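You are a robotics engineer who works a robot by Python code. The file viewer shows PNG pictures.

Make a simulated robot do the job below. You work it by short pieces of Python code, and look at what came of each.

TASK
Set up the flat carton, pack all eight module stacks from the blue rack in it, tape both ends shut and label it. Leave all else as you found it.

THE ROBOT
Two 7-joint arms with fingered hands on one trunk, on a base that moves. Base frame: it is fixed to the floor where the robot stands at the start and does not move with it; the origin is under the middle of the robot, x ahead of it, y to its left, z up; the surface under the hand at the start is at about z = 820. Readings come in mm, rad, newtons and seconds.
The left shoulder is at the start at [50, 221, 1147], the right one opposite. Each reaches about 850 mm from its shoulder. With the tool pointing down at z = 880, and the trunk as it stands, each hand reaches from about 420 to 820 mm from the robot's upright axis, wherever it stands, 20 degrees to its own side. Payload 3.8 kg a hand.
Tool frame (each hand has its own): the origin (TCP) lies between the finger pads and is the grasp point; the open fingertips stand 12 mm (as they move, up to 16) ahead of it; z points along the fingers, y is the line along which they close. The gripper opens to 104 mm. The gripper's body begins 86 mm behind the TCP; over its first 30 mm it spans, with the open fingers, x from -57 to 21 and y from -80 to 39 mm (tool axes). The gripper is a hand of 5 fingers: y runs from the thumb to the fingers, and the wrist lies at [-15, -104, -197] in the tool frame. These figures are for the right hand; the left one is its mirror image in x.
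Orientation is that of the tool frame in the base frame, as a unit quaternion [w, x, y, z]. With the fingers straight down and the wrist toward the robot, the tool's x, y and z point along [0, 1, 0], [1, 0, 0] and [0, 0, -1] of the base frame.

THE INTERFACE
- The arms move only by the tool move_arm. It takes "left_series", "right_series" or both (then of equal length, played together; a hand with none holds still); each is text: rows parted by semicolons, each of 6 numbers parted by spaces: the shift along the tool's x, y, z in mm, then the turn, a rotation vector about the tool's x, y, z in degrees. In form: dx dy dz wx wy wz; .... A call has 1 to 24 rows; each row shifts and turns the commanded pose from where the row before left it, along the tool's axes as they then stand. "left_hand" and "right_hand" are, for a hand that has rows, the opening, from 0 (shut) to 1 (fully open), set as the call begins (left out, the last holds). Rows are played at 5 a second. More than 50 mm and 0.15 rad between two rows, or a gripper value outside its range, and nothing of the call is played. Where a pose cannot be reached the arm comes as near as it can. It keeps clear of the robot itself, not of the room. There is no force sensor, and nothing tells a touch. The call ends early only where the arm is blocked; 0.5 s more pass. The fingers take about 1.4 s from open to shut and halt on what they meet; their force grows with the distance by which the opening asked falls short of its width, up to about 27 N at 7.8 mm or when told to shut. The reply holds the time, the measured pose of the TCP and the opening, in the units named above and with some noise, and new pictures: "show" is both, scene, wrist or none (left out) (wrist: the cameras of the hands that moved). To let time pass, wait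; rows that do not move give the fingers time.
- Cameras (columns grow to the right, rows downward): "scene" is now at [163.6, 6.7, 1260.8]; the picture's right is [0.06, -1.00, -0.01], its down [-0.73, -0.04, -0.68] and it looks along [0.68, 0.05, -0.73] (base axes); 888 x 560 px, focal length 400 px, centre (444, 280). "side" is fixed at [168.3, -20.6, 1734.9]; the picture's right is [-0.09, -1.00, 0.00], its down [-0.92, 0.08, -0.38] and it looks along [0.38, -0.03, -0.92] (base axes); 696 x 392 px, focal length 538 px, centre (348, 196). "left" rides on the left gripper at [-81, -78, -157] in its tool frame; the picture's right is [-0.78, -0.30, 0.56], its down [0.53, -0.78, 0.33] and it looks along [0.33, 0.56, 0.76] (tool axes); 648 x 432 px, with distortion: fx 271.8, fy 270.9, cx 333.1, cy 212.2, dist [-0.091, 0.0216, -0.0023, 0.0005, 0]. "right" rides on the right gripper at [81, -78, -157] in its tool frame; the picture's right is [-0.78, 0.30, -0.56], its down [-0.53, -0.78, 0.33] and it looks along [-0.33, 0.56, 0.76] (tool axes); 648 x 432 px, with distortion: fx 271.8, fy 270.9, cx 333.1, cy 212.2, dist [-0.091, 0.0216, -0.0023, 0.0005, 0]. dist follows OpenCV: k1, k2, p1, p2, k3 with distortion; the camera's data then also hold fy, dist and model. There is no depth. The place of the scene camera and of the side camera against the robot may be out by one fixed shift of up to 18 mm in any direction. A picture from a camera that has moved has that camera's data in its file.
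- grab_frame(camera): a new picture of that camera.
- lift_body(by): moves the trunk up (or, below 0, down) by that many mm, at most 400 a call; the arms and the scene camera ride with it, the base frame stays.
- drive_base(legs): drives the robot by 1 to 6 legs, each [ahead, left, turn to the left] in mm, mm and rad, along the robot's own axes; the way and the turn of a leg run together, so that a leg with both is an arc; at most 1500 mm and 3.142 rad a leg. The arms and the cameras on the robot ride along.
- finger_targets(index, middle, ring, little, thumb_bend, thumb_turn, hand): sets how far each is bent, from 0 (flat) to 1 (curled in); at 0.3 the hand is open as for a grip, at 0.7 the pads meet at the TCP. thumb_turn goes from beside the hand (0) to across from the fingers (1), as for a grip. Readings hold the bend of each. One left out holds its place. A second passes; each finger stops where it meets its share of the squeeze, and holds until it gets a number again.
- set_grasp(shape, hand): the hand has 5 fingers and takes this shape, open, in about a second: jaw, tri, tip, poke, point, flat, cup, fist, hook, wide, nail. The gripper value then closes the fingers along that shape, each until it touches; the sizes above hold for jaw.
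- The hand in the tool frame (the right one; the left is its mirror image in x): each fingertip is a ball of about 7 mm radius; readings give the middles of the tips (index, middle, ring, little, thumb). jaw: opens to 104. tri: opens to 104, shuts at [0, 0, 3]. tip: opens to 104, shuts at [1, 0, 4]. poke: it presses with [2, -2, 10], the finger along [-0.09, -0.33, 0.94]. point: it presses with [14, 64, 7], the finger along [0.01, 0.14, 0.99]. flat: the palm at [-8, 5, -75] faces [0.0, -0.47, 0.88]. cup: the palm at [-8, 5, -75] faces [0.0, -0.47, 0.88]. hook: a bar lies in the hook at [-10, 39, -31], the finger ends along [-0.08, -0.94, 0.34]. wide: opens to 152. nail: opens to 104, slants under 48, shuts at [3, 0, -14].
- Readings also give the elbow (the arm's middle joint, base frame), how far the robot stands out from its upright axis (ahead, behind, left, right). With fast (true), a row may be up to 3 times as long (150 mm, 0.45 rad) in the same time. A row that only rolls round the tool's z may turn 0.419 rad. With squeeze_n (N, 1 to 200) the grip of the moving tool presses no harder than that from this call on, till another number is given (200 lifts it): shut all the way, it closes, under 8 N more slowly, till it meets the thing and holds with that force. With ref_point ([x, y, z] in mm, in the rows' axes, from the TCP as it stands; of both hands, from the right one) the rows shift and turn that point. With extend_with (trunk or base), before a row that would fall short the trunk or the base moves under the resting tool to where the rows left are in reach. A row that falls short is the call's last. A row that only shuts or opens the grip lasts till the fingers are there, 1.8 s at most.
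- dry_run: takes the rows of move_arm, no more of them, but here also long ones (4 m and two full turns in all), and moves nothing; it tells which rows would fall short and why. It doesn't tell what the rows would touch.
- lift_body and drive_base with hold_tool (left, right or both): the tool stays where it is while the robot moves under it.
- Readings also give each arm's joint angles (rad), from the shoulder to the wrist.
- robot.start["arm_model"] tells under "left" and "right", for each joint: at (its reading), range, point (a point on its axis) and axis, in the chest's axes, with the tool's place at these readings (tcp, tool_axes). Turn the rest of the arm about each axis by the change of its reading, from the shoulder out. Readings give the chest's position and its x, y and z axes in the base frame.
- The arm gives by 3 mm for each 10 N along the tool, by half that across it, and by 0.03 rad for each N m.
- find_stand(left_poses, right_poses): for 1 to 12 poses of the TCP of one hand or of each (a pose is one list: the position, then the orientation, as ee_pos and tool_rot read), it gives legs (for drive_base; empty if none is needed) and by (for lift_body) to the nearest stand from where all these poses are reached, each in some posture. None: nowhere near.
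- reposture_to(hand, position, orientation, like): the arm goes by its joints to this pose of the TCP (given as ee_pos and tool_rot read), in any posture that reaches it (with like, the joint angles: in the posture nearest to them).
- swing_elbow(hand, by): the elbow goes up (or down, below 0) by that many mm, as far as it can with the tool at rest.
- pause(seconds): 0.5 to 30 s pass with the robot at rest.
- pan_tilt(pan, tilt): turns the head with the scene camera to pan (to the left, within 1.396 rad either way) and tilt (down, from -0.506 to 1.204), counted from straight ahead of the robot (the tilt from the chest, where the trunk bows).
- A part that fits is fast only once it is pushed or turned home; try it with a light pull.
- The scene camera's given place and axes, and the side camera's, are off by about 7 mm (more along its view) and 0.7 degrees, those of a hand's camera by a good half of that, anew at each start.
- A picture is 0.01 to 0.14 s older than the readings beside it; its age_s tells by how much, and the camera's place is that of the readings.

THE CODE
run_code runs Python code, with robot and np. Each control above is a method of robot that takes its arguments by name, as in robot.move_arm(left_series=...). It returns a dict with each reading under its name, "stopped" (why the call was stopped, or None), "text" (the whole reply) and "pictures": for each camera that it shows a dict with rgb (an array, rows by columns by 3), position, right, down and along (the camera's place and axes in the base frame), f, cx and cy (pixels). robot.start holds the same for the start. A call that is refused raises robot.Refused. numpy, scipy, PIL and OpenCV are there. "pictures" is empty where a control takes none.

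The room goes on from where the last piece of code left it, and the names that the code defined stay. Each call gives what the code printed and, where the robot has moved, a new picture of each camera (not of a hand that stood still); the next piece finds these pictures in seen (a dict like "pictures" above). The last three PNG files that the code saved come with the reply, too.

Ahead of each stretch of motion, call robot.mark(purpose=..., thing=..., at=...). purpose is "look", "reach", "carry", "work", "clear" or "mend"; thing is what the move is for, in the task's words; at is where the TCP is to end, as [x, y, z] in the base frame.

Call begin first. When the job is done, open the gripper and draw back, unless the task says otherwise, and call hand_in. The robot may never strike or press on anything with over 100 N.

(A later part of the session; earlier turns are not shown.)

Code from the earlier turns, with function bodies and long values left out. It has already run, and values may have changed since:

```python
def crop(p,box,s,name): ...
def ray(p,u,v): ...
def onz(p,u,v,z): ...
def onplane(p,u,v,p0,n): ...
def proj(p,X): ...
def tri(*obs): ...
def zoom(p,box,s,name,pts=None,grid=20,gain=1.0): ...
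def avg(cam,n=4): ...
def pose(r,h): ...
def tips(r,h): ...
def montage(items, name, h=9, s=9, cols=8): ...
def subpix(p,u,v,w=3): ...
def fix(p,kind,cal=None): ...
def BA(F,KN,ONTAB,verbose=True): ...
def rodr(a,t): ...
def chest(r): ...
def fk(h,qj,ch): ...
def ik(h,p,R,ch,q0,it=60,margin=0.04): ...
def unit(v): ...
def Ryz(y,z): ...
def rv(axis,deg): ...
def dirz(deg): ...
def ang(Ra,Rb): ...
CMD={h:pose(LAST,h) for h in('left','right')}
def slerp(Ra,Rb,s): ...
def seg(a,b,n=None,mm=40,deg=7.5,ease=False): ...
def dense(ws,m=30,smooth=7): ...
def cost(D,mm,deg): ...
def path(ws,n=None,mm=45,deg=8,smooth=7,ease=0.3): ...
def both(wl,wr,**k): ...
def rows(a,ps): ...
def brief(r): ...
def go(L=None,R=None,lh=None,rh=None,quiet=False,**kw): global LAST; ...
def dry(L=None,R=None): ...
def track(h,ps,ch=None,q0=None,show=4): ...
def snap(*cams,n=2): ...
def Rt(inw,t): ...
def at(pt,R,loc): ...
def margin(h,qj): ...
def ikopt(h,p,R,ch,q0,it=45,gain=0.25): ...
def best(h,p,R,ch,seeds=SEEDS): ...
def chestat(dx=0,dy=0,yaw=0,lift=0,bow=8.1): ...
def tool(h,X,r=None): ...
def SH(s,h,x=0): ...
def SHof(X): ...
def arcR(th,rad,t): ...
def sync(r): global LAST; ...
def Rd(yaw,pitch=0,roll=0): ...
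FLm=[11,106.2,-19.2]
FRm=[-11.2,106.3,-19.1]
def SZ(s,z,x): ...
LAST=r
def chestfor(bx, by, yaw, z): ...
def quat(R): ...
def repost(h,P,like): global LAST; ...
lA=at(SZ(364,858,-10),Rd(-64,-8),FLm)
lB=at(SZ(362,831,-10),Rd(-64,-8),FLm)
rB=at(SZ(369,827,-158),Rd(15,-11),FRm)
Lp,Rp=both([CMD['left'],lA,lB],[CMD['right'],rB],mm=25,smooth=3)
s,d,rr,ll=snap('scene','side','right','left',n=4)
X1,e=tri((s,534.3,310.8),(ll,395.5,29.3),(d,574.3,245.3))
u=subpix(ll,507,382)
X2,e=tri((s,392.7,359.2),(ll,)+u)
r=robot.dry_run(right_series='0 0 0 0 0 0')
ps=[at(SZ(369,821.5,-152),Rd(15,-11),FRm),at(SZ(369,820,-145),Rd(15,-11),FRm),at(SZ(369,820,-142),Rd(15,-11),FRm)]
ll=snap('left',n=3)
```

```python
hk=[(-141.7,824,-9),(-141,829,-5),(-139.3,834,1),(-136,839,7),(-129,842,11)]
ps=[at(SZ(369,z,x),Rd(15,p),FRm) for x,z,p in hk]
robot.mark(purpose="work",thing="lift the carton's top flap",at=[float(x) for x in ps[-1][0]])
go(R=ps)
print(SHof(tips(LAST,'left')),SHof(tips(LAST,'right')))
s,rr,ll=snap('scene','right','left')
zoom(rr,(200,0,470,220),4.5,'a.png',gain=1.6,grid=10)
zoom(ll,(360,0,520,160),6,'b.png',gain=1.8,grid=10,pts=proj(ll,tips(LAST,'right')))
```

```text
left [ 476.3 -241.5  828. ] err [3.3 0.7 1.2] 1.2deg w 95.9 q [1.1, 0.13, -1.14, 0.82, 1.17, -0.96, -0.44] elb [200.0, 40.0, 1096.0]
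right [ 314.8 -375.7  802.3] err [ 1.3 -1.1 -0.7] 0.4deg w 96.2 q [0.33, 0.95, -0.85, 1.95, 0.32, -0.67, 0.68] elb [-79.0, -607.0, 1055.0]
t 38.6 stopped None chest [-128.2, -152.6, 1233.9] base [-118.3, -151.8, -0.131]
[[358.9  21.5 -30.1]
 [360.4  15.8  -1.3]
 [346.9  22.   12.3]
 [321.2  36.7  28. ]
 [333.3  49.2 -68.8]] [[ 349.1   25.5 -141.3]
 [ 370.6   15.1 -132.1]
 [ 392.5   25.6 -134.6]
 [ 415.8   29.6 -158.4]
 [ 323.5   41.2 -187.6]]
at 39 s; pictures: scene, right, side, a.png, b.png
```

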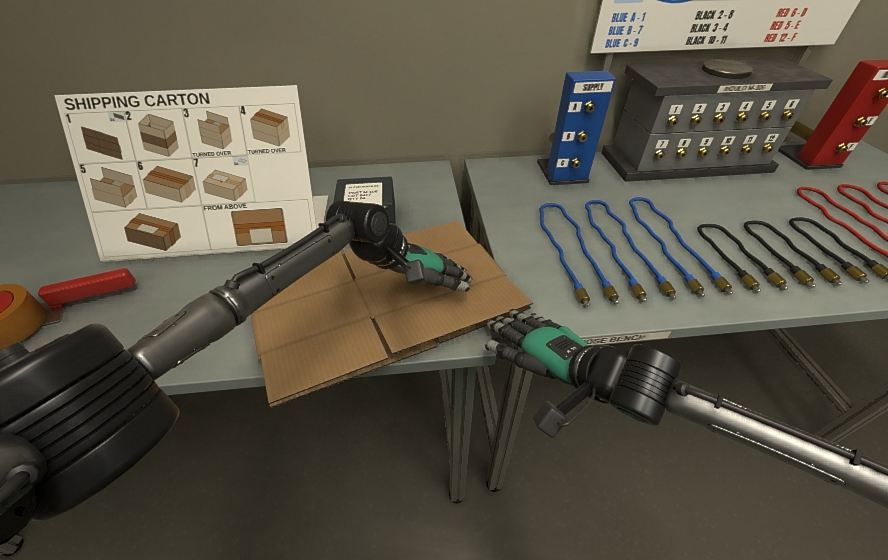

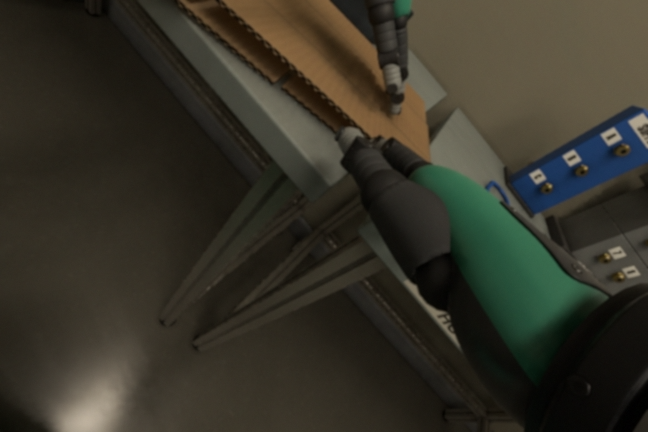

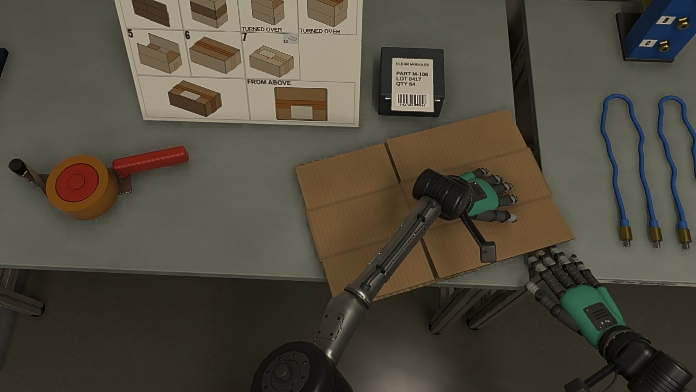

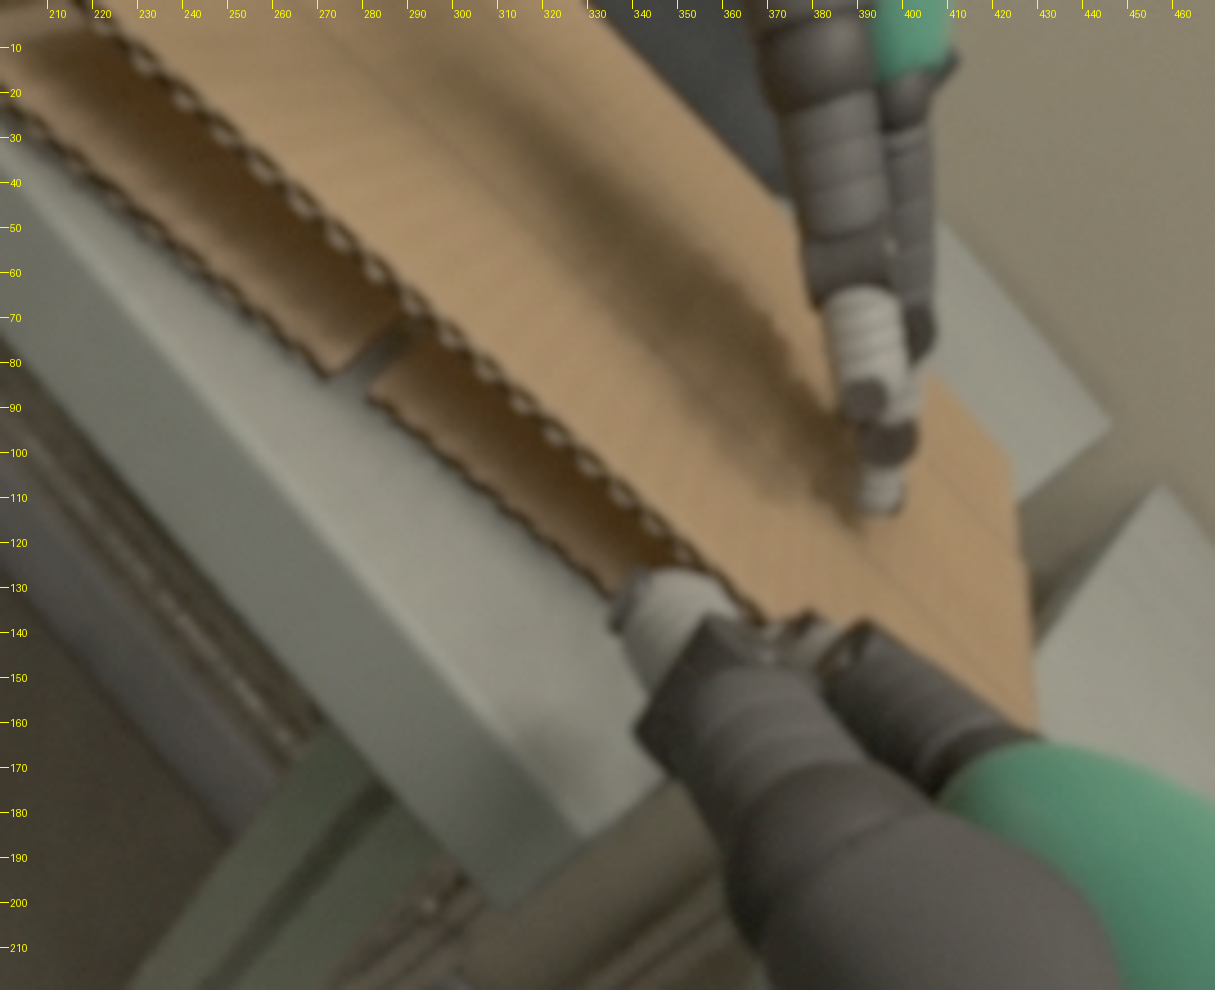

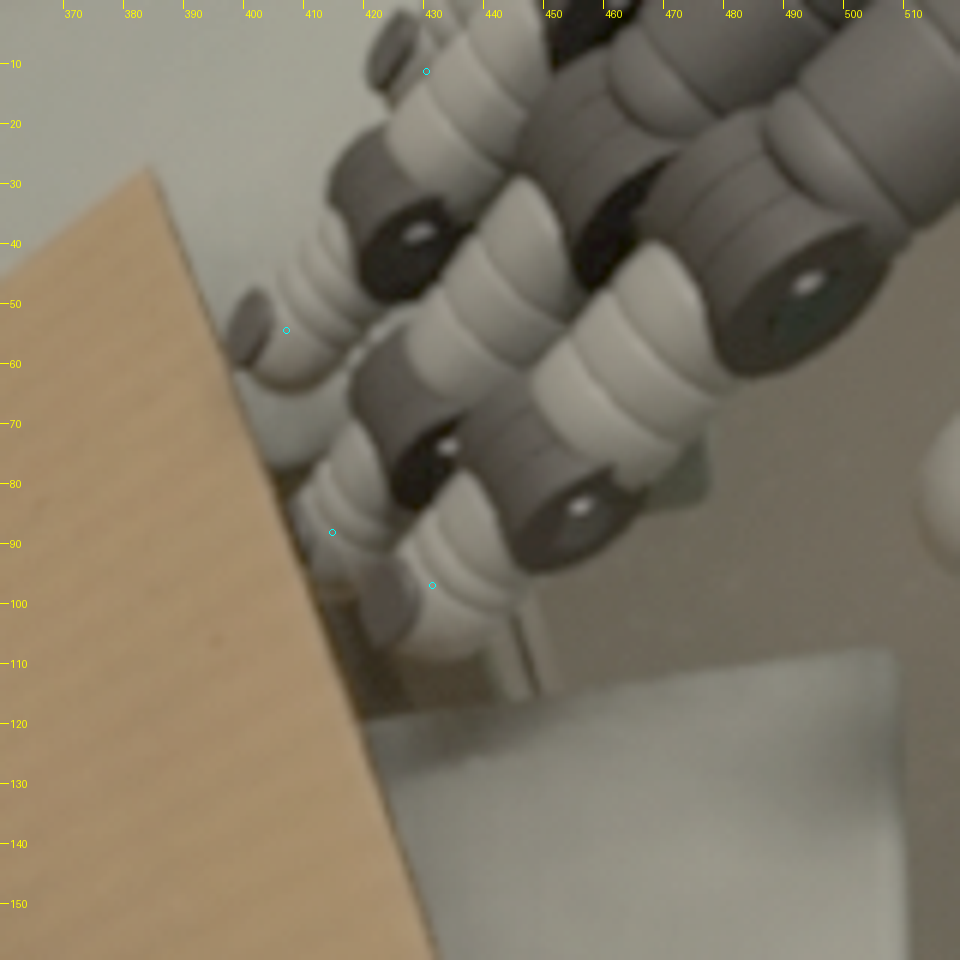

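```python
s,d,rr,ll=snap('scene','side','right','left',n=3)
u=subpix(s,532.5,303); v=subpix(d,574.5,237.5); X1,e=tri((s,)+u,(ll,384.3,26.7),(d,)+v); print(u,v,X1,e,SHof(X1))
print([SHof(onz(ll,u,v,z)) for u,v,z in[(408,88,841),(419,119,841)]],LAST['right_bend'],LAST['left_bend'],LAST['left_fingertips'],LAST['right_fingertips'])
zoom(s,(360,280,560,400),6.5,'a.png',gain=1.5,grid=10,pts=proj(s,tips(LAST,'right')))
```

```text
(532.5, 303) (574.5669555664062, 238.14617919921875) [ 428.7 -426.   839. ] [0.8, 0.8, 0.2] [[ 437.2   20.5 -124.3]]
[array([[ 366.8,   22.5, -128.4]]), array([[ 339.2,   22.5, -129.9]])] [0.0, 0.03, 0.0, 0.03, 0.7, 0.0] [0.01, 0.0, 0.0, 0.0, 0.32, 0.0] [[-11.6, 95.8, -23.8], [15.3, 106.7, -19.4], [32.4, 97.3, -24.5], [55.2, 76.0, -36.7], [-40.6, 56.5, -46.9]] [[11.3, 95.8, -24.4], [-11.0, 100.6, -12.8], [-32.6, 97.8, -24.0], [-53.2, 72.9, -32.7], [41.6, 56.2, -47.9]]
at 39 s; pictures: a.png
```

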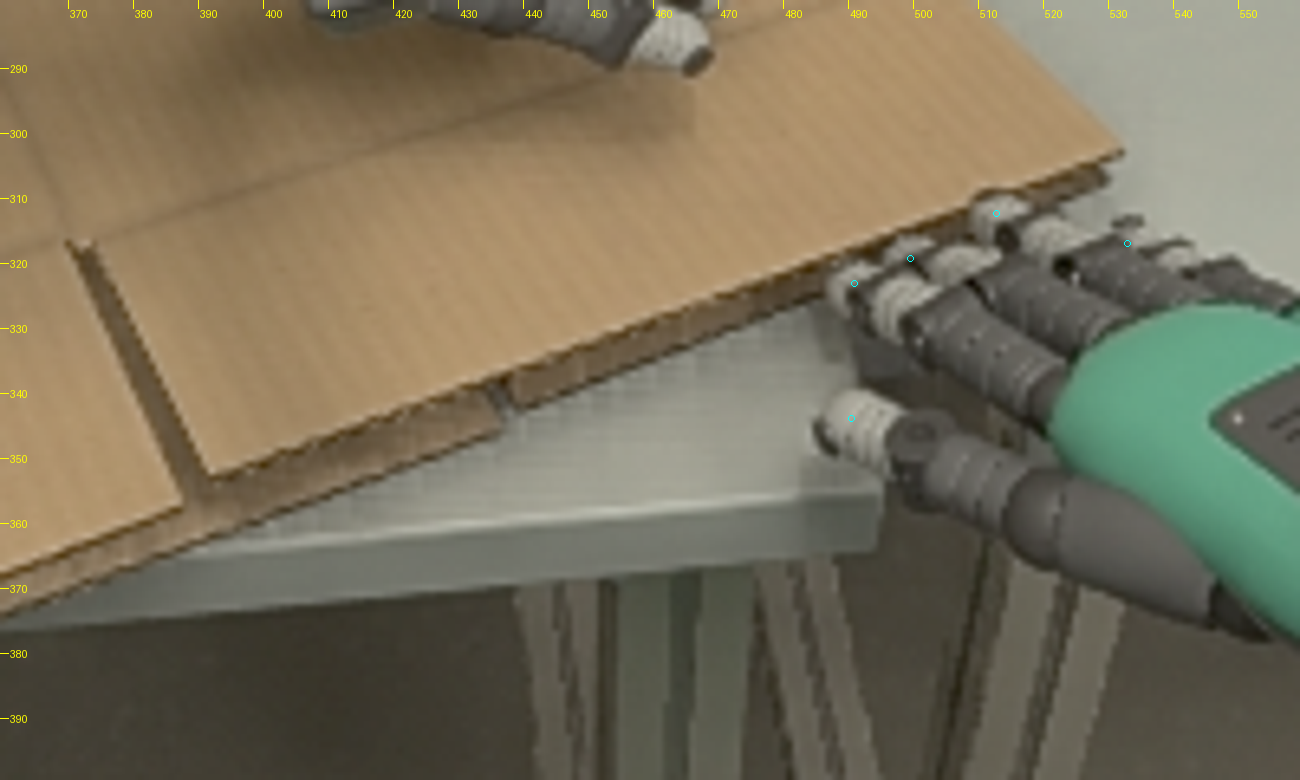

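```python
hk=[(-129,847,13),(-128.7,853,15),(-128,859,17),(-127,864,18)]
ps=[at(SZ(369,z,x),Rd(15,p),FRm) for x,z,p in hk]
go(R=ps)
print(SHof(tips(LAST,'left')),SHof(tips(LAST,'right')),LAST['right_fingertips'])
s,d,rr,ll=snap('scene','side','right','left')
zoom(s,(360,260,560,380),6.5,'a.png',gain=1.5,grid=10,pts=proj(s,tips(LAST,'right')))
zoom(ll,(340,0,500,160),6,'b.png',gain=1.8,grid=10,pts=proj(ll,tips(LAST,'right')))
```

```text
left [ 475.8 -239.8  829.7] err [2.8 2.4 2.9] 2.0deg w 95.9 q [1.1, 0.14, -1.13, 0.85, 1.17, -0.96, -0.43] elb [199.0, 42.0, 1092.0]
right [ 319.3 -371.8  811. ] err [-1.5  1.1 -2. ] 0.8deg w 96.2 q [0.24, 0.95, -0.79, 1.98, 0.15, -0.56, 0.8] elb [-94.0, -609.0, 1049.0]
t 39.9 stopped None chest [-128.2, -152.0, 1231.5] base [-118.3, -151.8, -0.131]
[[356.9  24.4 -29.8]
 [360.4  19.4  -5.2]
 [344.6  25.   12.5]
 [318.7  39.5  27.9]
 [331.2  51.6 -68.8]] [[ 347.6   45.  -141.8]
 [ 367.9   43.4 -127.3]
 [ 390.4   44.2 -134.9]
 [ 413.7   45.  -158.9]
 [ 321.6   55.2 -189.3]] [[10.7, 95.7, -25.2], [-11.1, 107.0, -20.1], [-32.6, 97.8, -24.0], [-53.2, 72.9, -32.7], [41.6, 56.2, -47.9]]
at 40 s; pictures: scene, right, side, a.png, b.png
```

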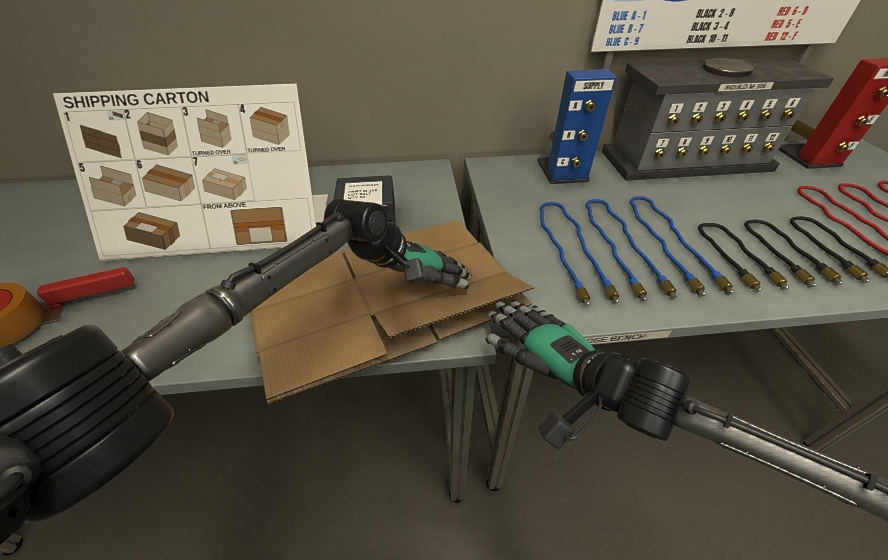

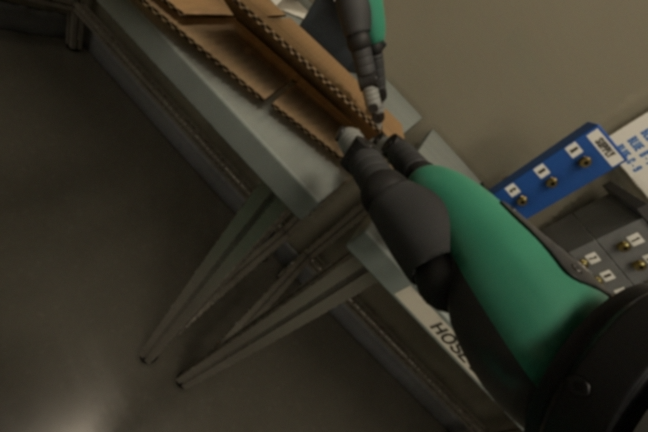

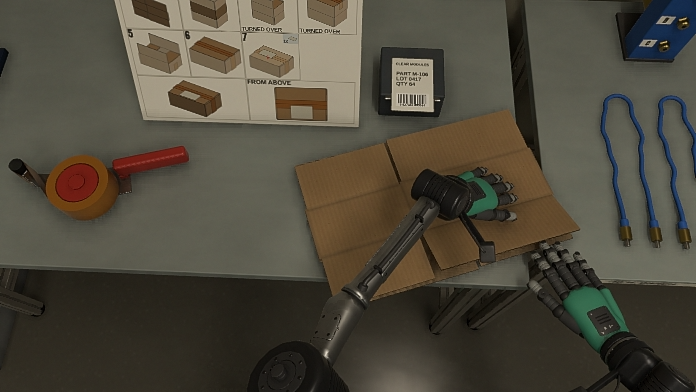

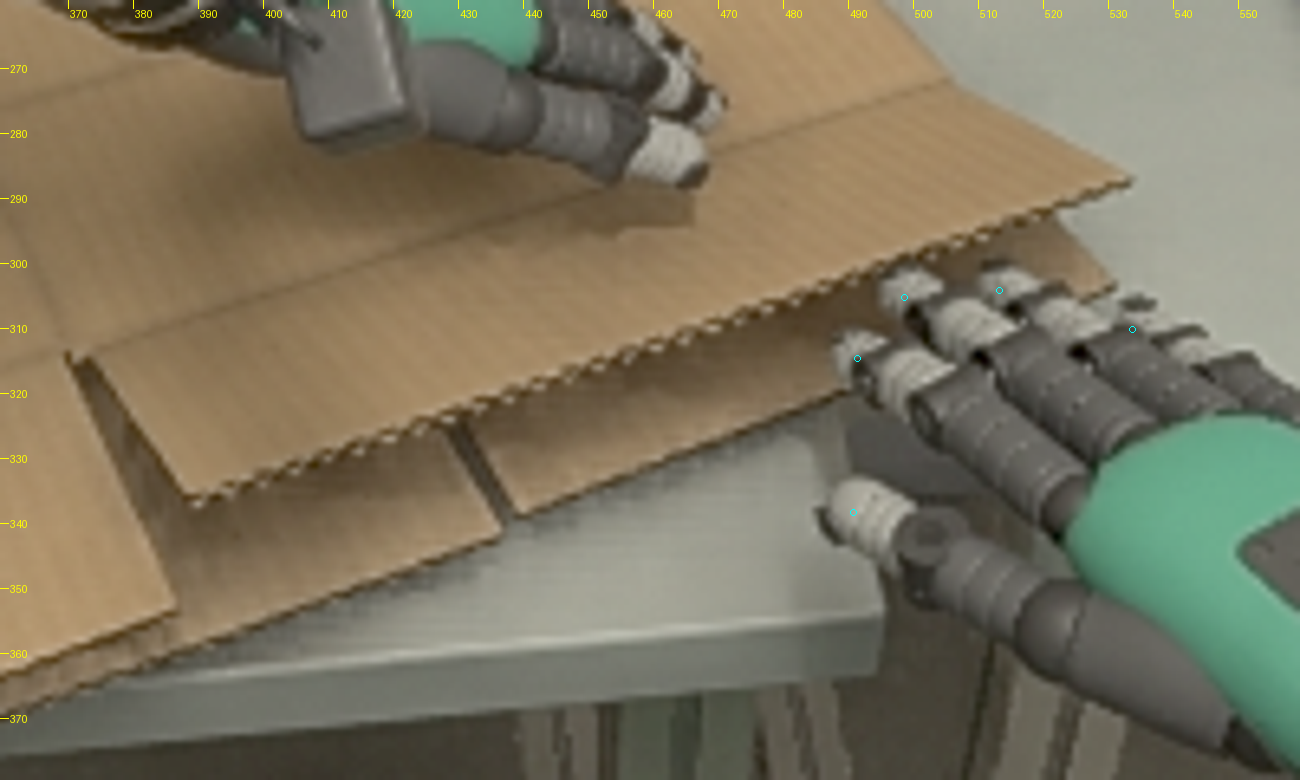

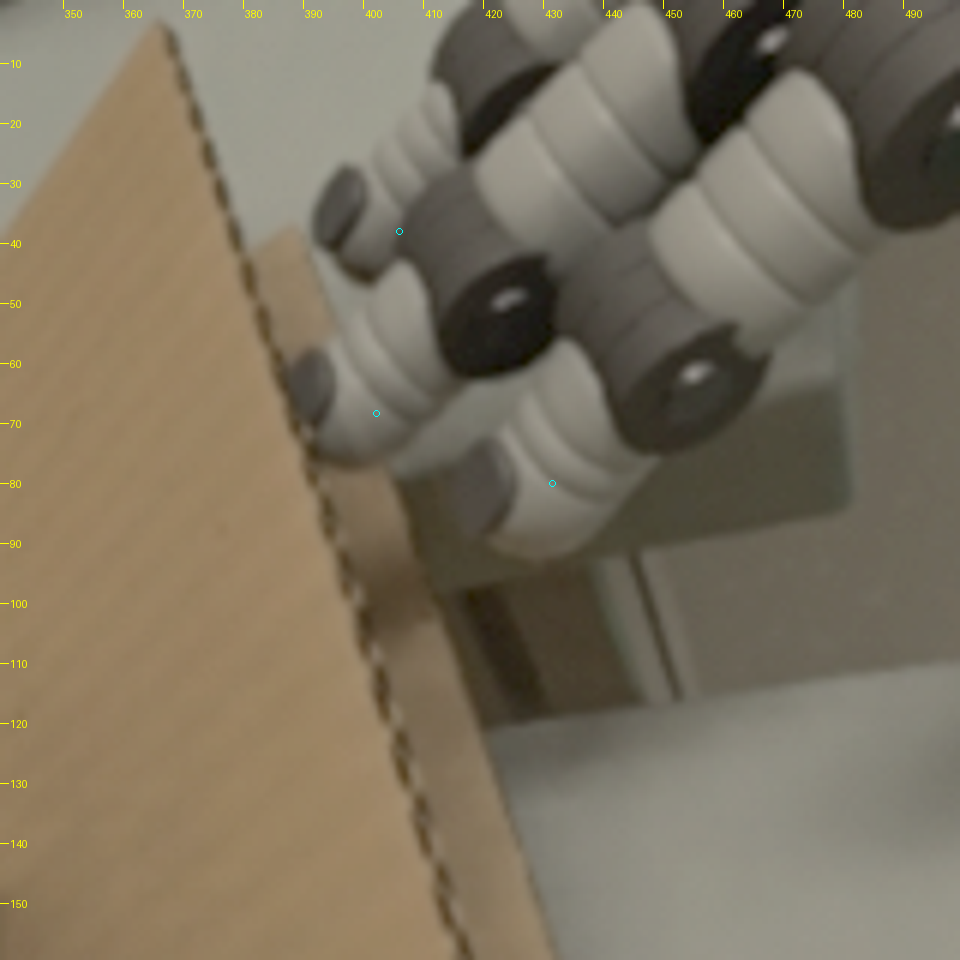

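```python
s,d,rr,ll=snap('scene','side','right','left',n=3)
zoom(rr,(220,0,420,180),6.5,'a.png',gain=1.8,grid=10,pts=proj(rr,tips(LAST,'right')))
zoom(d,(410,195,600,300),7,'b.png',gain=1.6,grid=10,pts=proj(d,tips(LAST,'right')))
X1,e=tri((s,533.7,286.7),(ll,366,2.5)); print(X1,e,SHof(X1))
X2,e=tri((s,388.5,335.7),(d,435.5,269.3)); print(X2,e,SHof(X2))
X3,e=tri((s,531,303.5),(ll,388,37)); print(X3,e,SHof(X3))
```

```text
[ 436.9 -426.2  868. ] [0.9, 0.9] [[ 438.6   49.5 -116.2]]
[ 386.9 -174.4  870.4] [4.0, 4.0] [[ 182.1   51.9 -127.1]]
[ 433.1 -425.9  831.5] [1.4, 1.4] [[ 437.7   13.  -119.9]]
at 40 s; pictures: a.png, b.png
```

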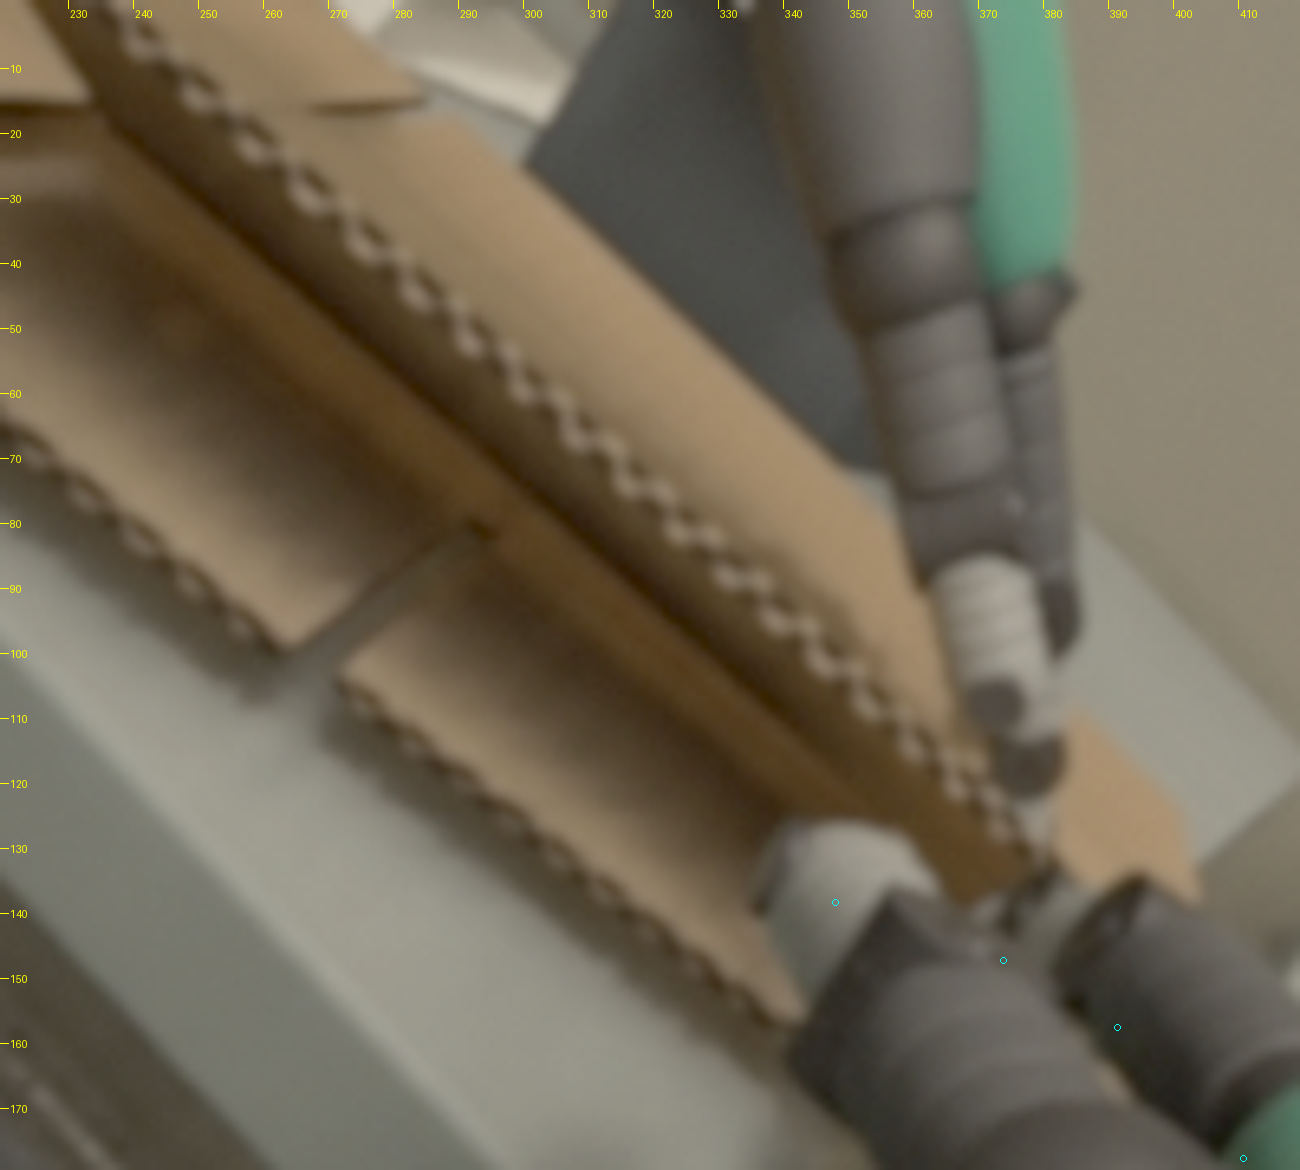

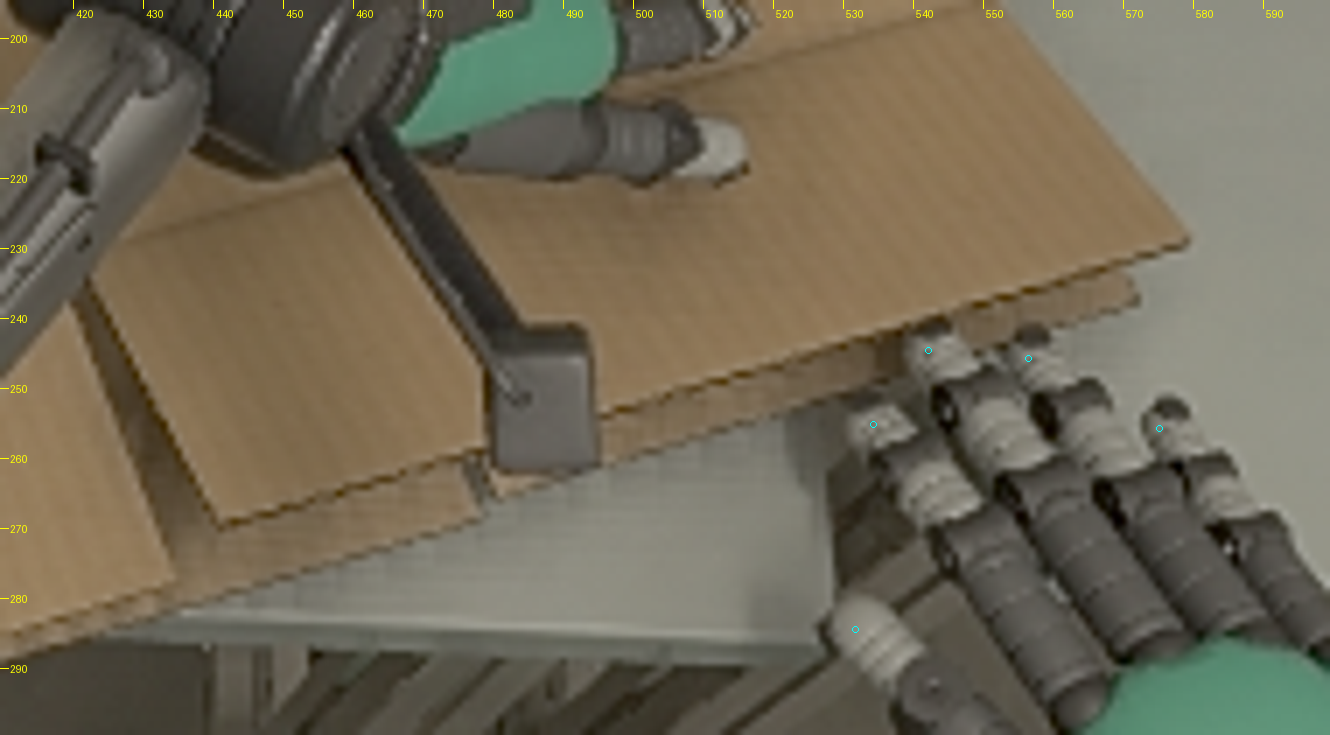

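```python
hk=[(-124,868,25),(-120.5,872,31),(-114,868,31),(-107,864,28),(-99,858,23)]
ps=[at(SZ(369,z,x),Rd(15,p),FRm) for x,z,p in hk]
track('right',ps,show=2)
go(R=ps)
print(SHof(tips(LAST,'left')),SHof(tips(LAST,'right')),LAST['right_fingertips'])
s,d,rr,ll=snap('scene','side','right','left')
zoom(s,(360,260,560,380),6.5,'a.png',gain=1.5,grid=10,pts=proj(s,tips(LAST,'right')))
zoom(ll,(340,0,500,160),6,'b.png',gain=1.8,grid=10,pts=proj(ll,tips(LAST,'right')))
```

```text
right 0 [ 330.5 -370.7  805.8] [0.13, 0.88, -0.7, 1.91, -0.08, -0.42, 0.89] e 0 0 elb [-112. -591. 1029.] wr [ 162. -431.  940.]
right 2 [ 347.1 -367.3  796.9] [0.06, 0.75, -0.61, 1.81, -0.26, -0.28, 0.93] e 0 0 elb [-121. -564. 1004.] wr [ 166. -431.  912.]
right 4 [ 353.1 -367.4  798.9] [0.28, 0.86, -0.82, 1.83, -0.01, -0.44, 0.88] e 0 0 elb [ -81. -590. 1031.] wr [ 190. -427.  940.]
left [ 476.9 -242.1  829.6] err [3.9 0.1 2.8] 1.8deg w 95.9 q [1.1, 0.14, -1.14, 0.84, 1.17, -0.96, -0.43] elb [198.0, 44.0, 1088.0]
right [ 352.2 -367.8  797.1] err [-0.9 -0.4 -1.8] 0.3deg w 96.2 q [0.25, 0.84, -0.79, 1.83, 0.0, -0.44, 0.85] elb [-85.0, -587.0, 1027.0]
t 41.5 stopped None chest [-128.1, -152.0, 1231.7] base [-118.3, -151.8, -0.131]
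[[359.4  24.  -29.3]
 [362.9  18.5  -5.1]
 [347.3  24.6  13. ]
 [321.4  39.1  28.5]
 [333.8  51.3 -68.2]] [[ 348.7   37.6 -114.3]
 [ 368.3   39.8 -100.4]
 [ 392.    39.1 -107.6]
 [ 416.1   35.4 -131.1]
 [ 323.2   44.8 -162.7]] [[11.2, 95.2, -23.5], [-9.8, 106.9, -20.9], [-32.6, 97.8, -24.0], [-54.1, 72.5, -30.8], [41.6, 56.2, -47.9]]
at 42 s; pictures: scene, right, side, a.png, b.png
```

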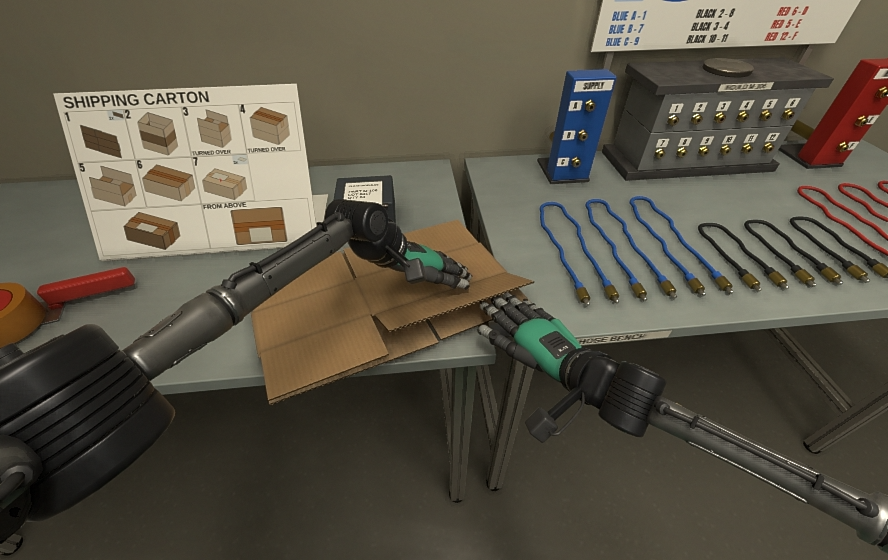

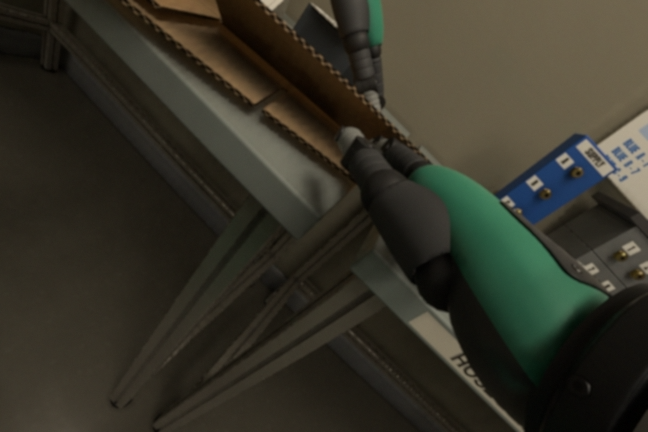

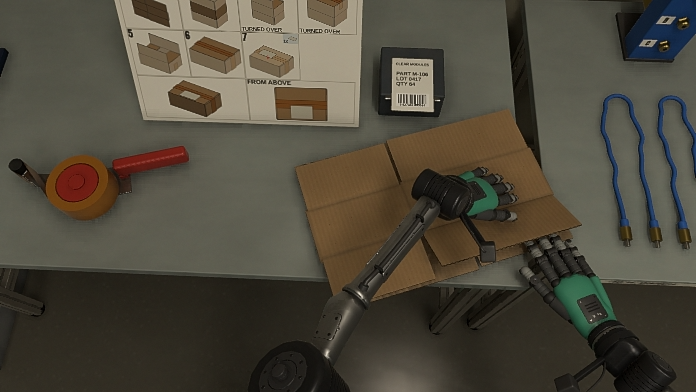

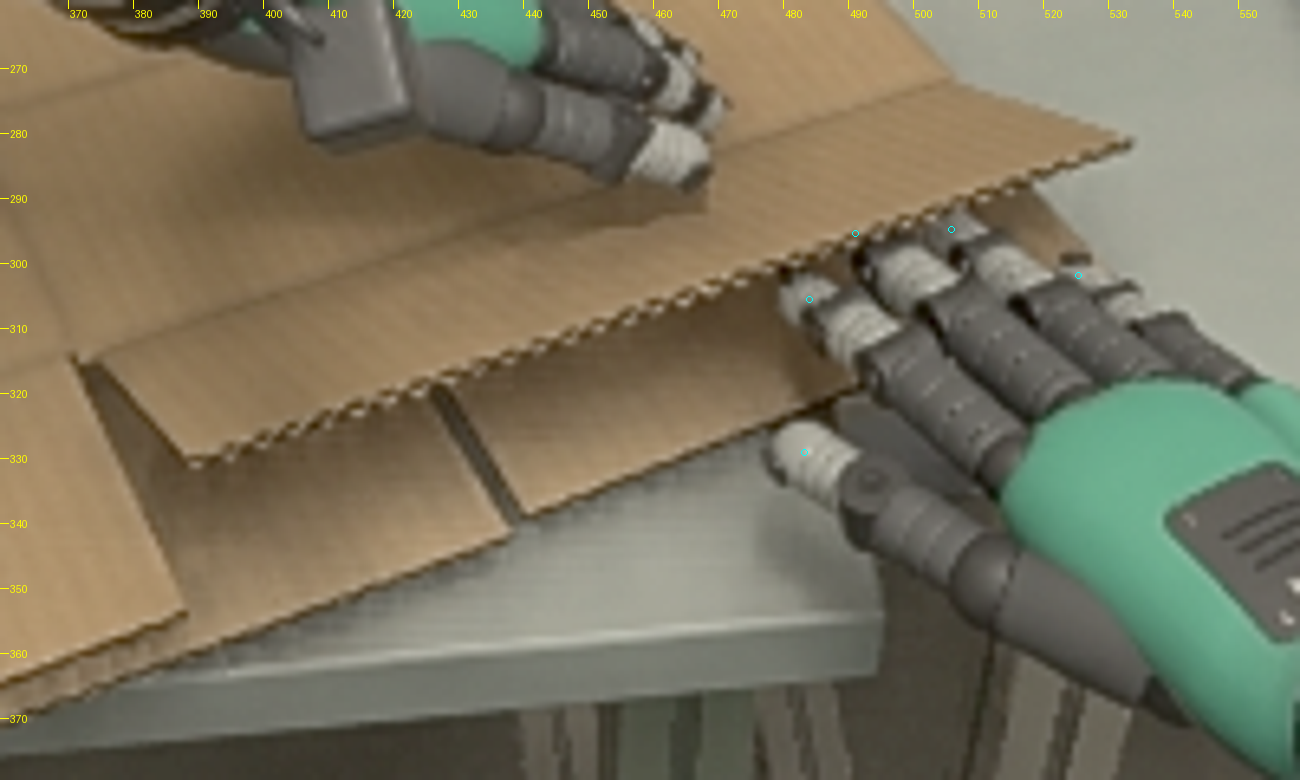

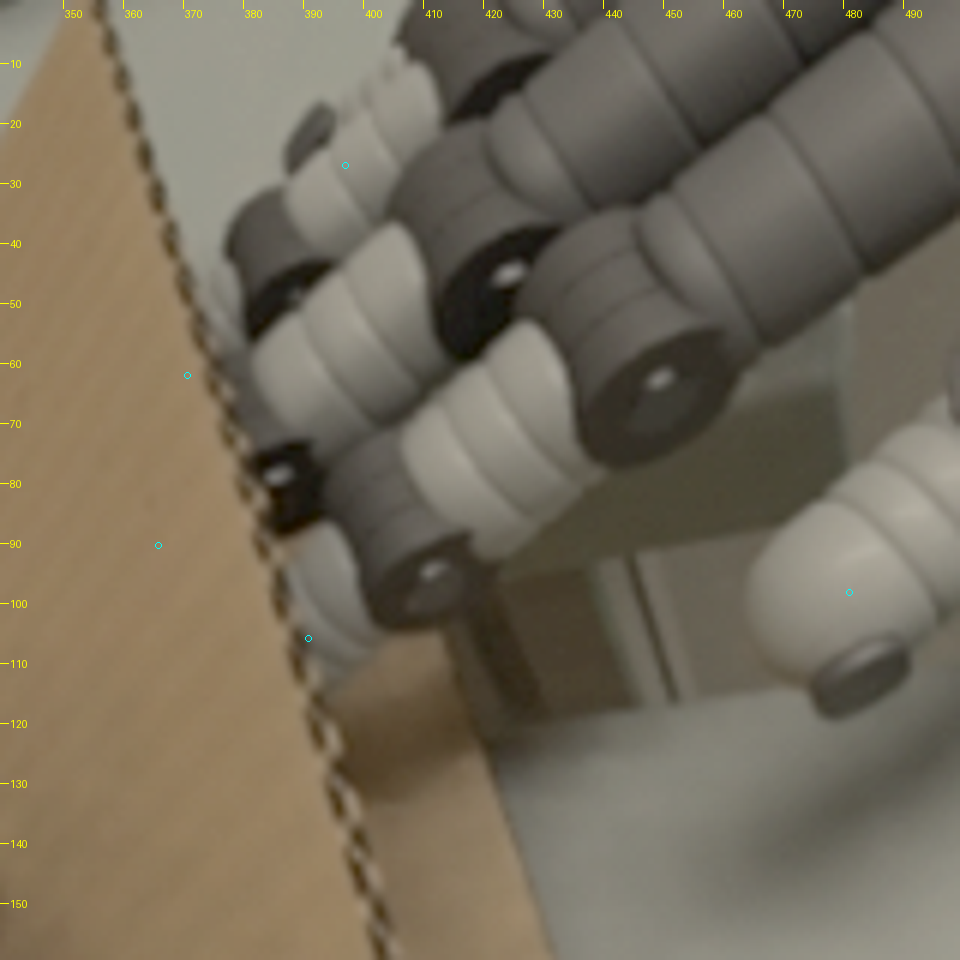

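```python
ps=[at(SZ(370,853,-91),Rd(21,22),FRm),at(SZ(372,847,-83),Rd(28,19),FRm),at(SZ(374,840,-76),Rd(34,14),FRm),at(SZ(375,833,-72),Rd(37,9),FRm),at(SZ(375,828,-72),Rd(37,6),FRm)]
track('right',ps,show=4)
robot.mark(purpose="work",thing="hold the carton's lower flap",at=[float(x) for x in ps[-1][0]])
go(R=ps)
print(SHof(tips(LAST,'left')),SHof(tips(LAST,'right')),LAST['right_fingertips'])
s,d,rr,ll=snap('scene','side','right','left')
zoom(s,(340,250,560,390),6,'a.png',gain=1.5,grid=10,pts=proj(s,tips(LAST,'right')))
```

```text
right 0 [ 362.  -376.9  795.5] [0.43, 0.92, -0.96, 1.75, 0.22, -0.32, 0.73] e 0 0 elb [ -61. -604. 1053.] wr [ 208. -452.  939.]
right 4 [ 381.3 -410.1  797.9] [1.74, 0.71, -2.53, 1.51, 0.8, 0.09, 0.89] e 0 0 elb [  91. -583. 1230.] wr [ 291. -497.  983.]
left [ 476.4 -242.4  829.3] err [ 3.4 -0.2  2.5] 1.6deg w 95.9 q [1.1, 0.14, -1.14, 0.84, 1.17, -0.96, -0.43] elb [198.0, 40.0, 1091.0]
right [ 379.3 -409.6  797.6] err [-2.   0.5 -0.3] 0.9deg w 0.1 q [1.76, 0.68, -2.57, 1.52, 1.02, 0.12, 0.69] elb [95.0, -578.0, 1233.0]
t 43.5 stopped None chest [-127.3, -152.4, 1232.0] base [-118.3, -151.8, -0.131]
[[359.7  23.5 -30. ]
 [362.3  18.4  -4.9]
 [347.6  24.1  12.3]
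 [321.8  38.7  27.9]
 [334.   50.8 -68.9]] [[ 358.1   14.8  -94.1]
 [ 369.8   20.8  -73.8]
 [ 397.1   15.8  -71.4]
 [ 427.    20.   -84.6]
 [ 352.7   33.2 -146.6]] [[11.5, 97.2, -24.7], [-8.5, 109.9, -29.4], [-33.6, 98.3, -25.7], [-53.4, 73.0, -32.9], [41.6, 56.2, -47.9]]
at 44 s; pictures: scene, right, side, a.png
```

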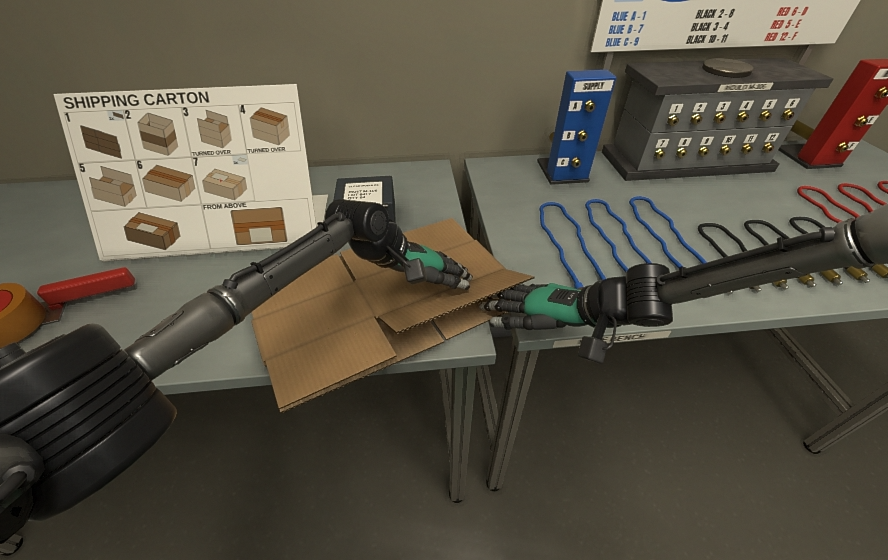

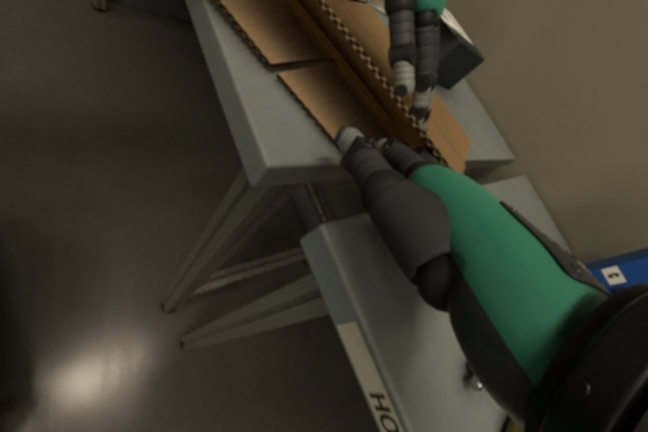

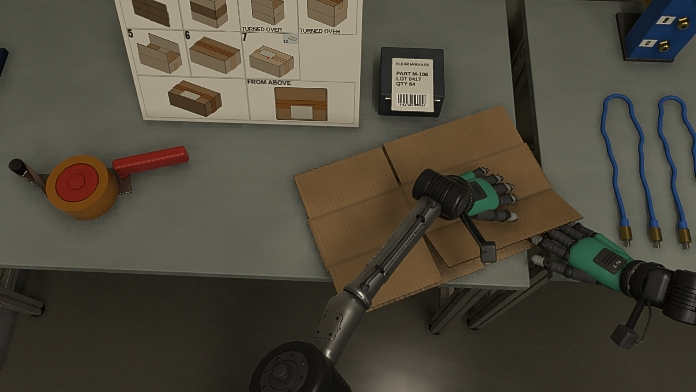

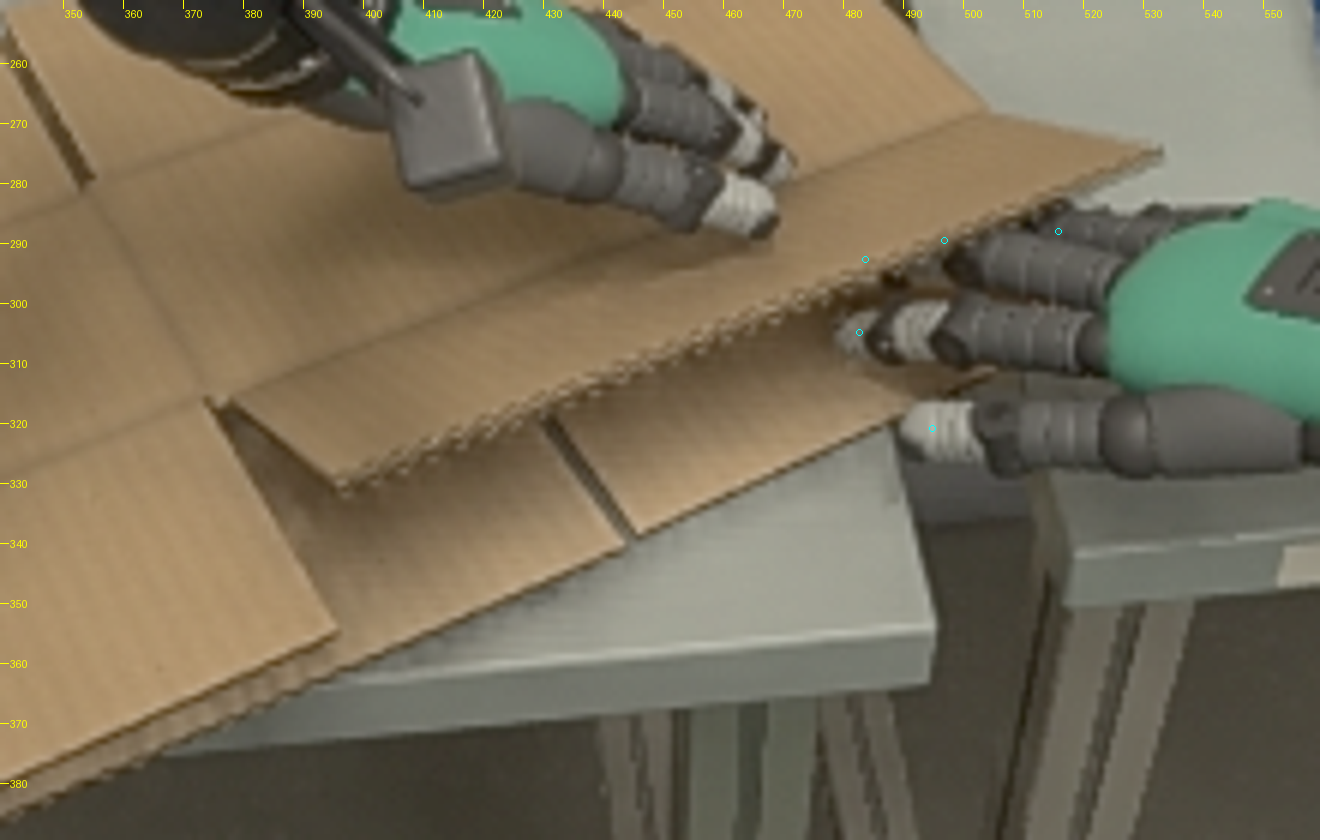

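```python
s,d,rr,ll=snap('scene','side','right','left',n=3)
zoom(rr,(220,0,480,200),5,'a.png',gain=1.8,grid=10,pts=proj(rr,tips(LAST,'right')))
zoom(d,(410,170,620,310),6.5,'b.png',gain=1.6,grid=10,pts=proj(d,tips(LAST,'right')))
zoom(ll,(200,0,560,300),3.5,'c.png',gain=1.8,grid=20,pts=proj(ll,tips(LAST,'right')))
print(LAST['right_bend'])
```

```text
[0.0, 0.0, 0.0, 0.02, 0.7, 0.0]
at 44 s; pictures: a.png, b.png, c.png
```

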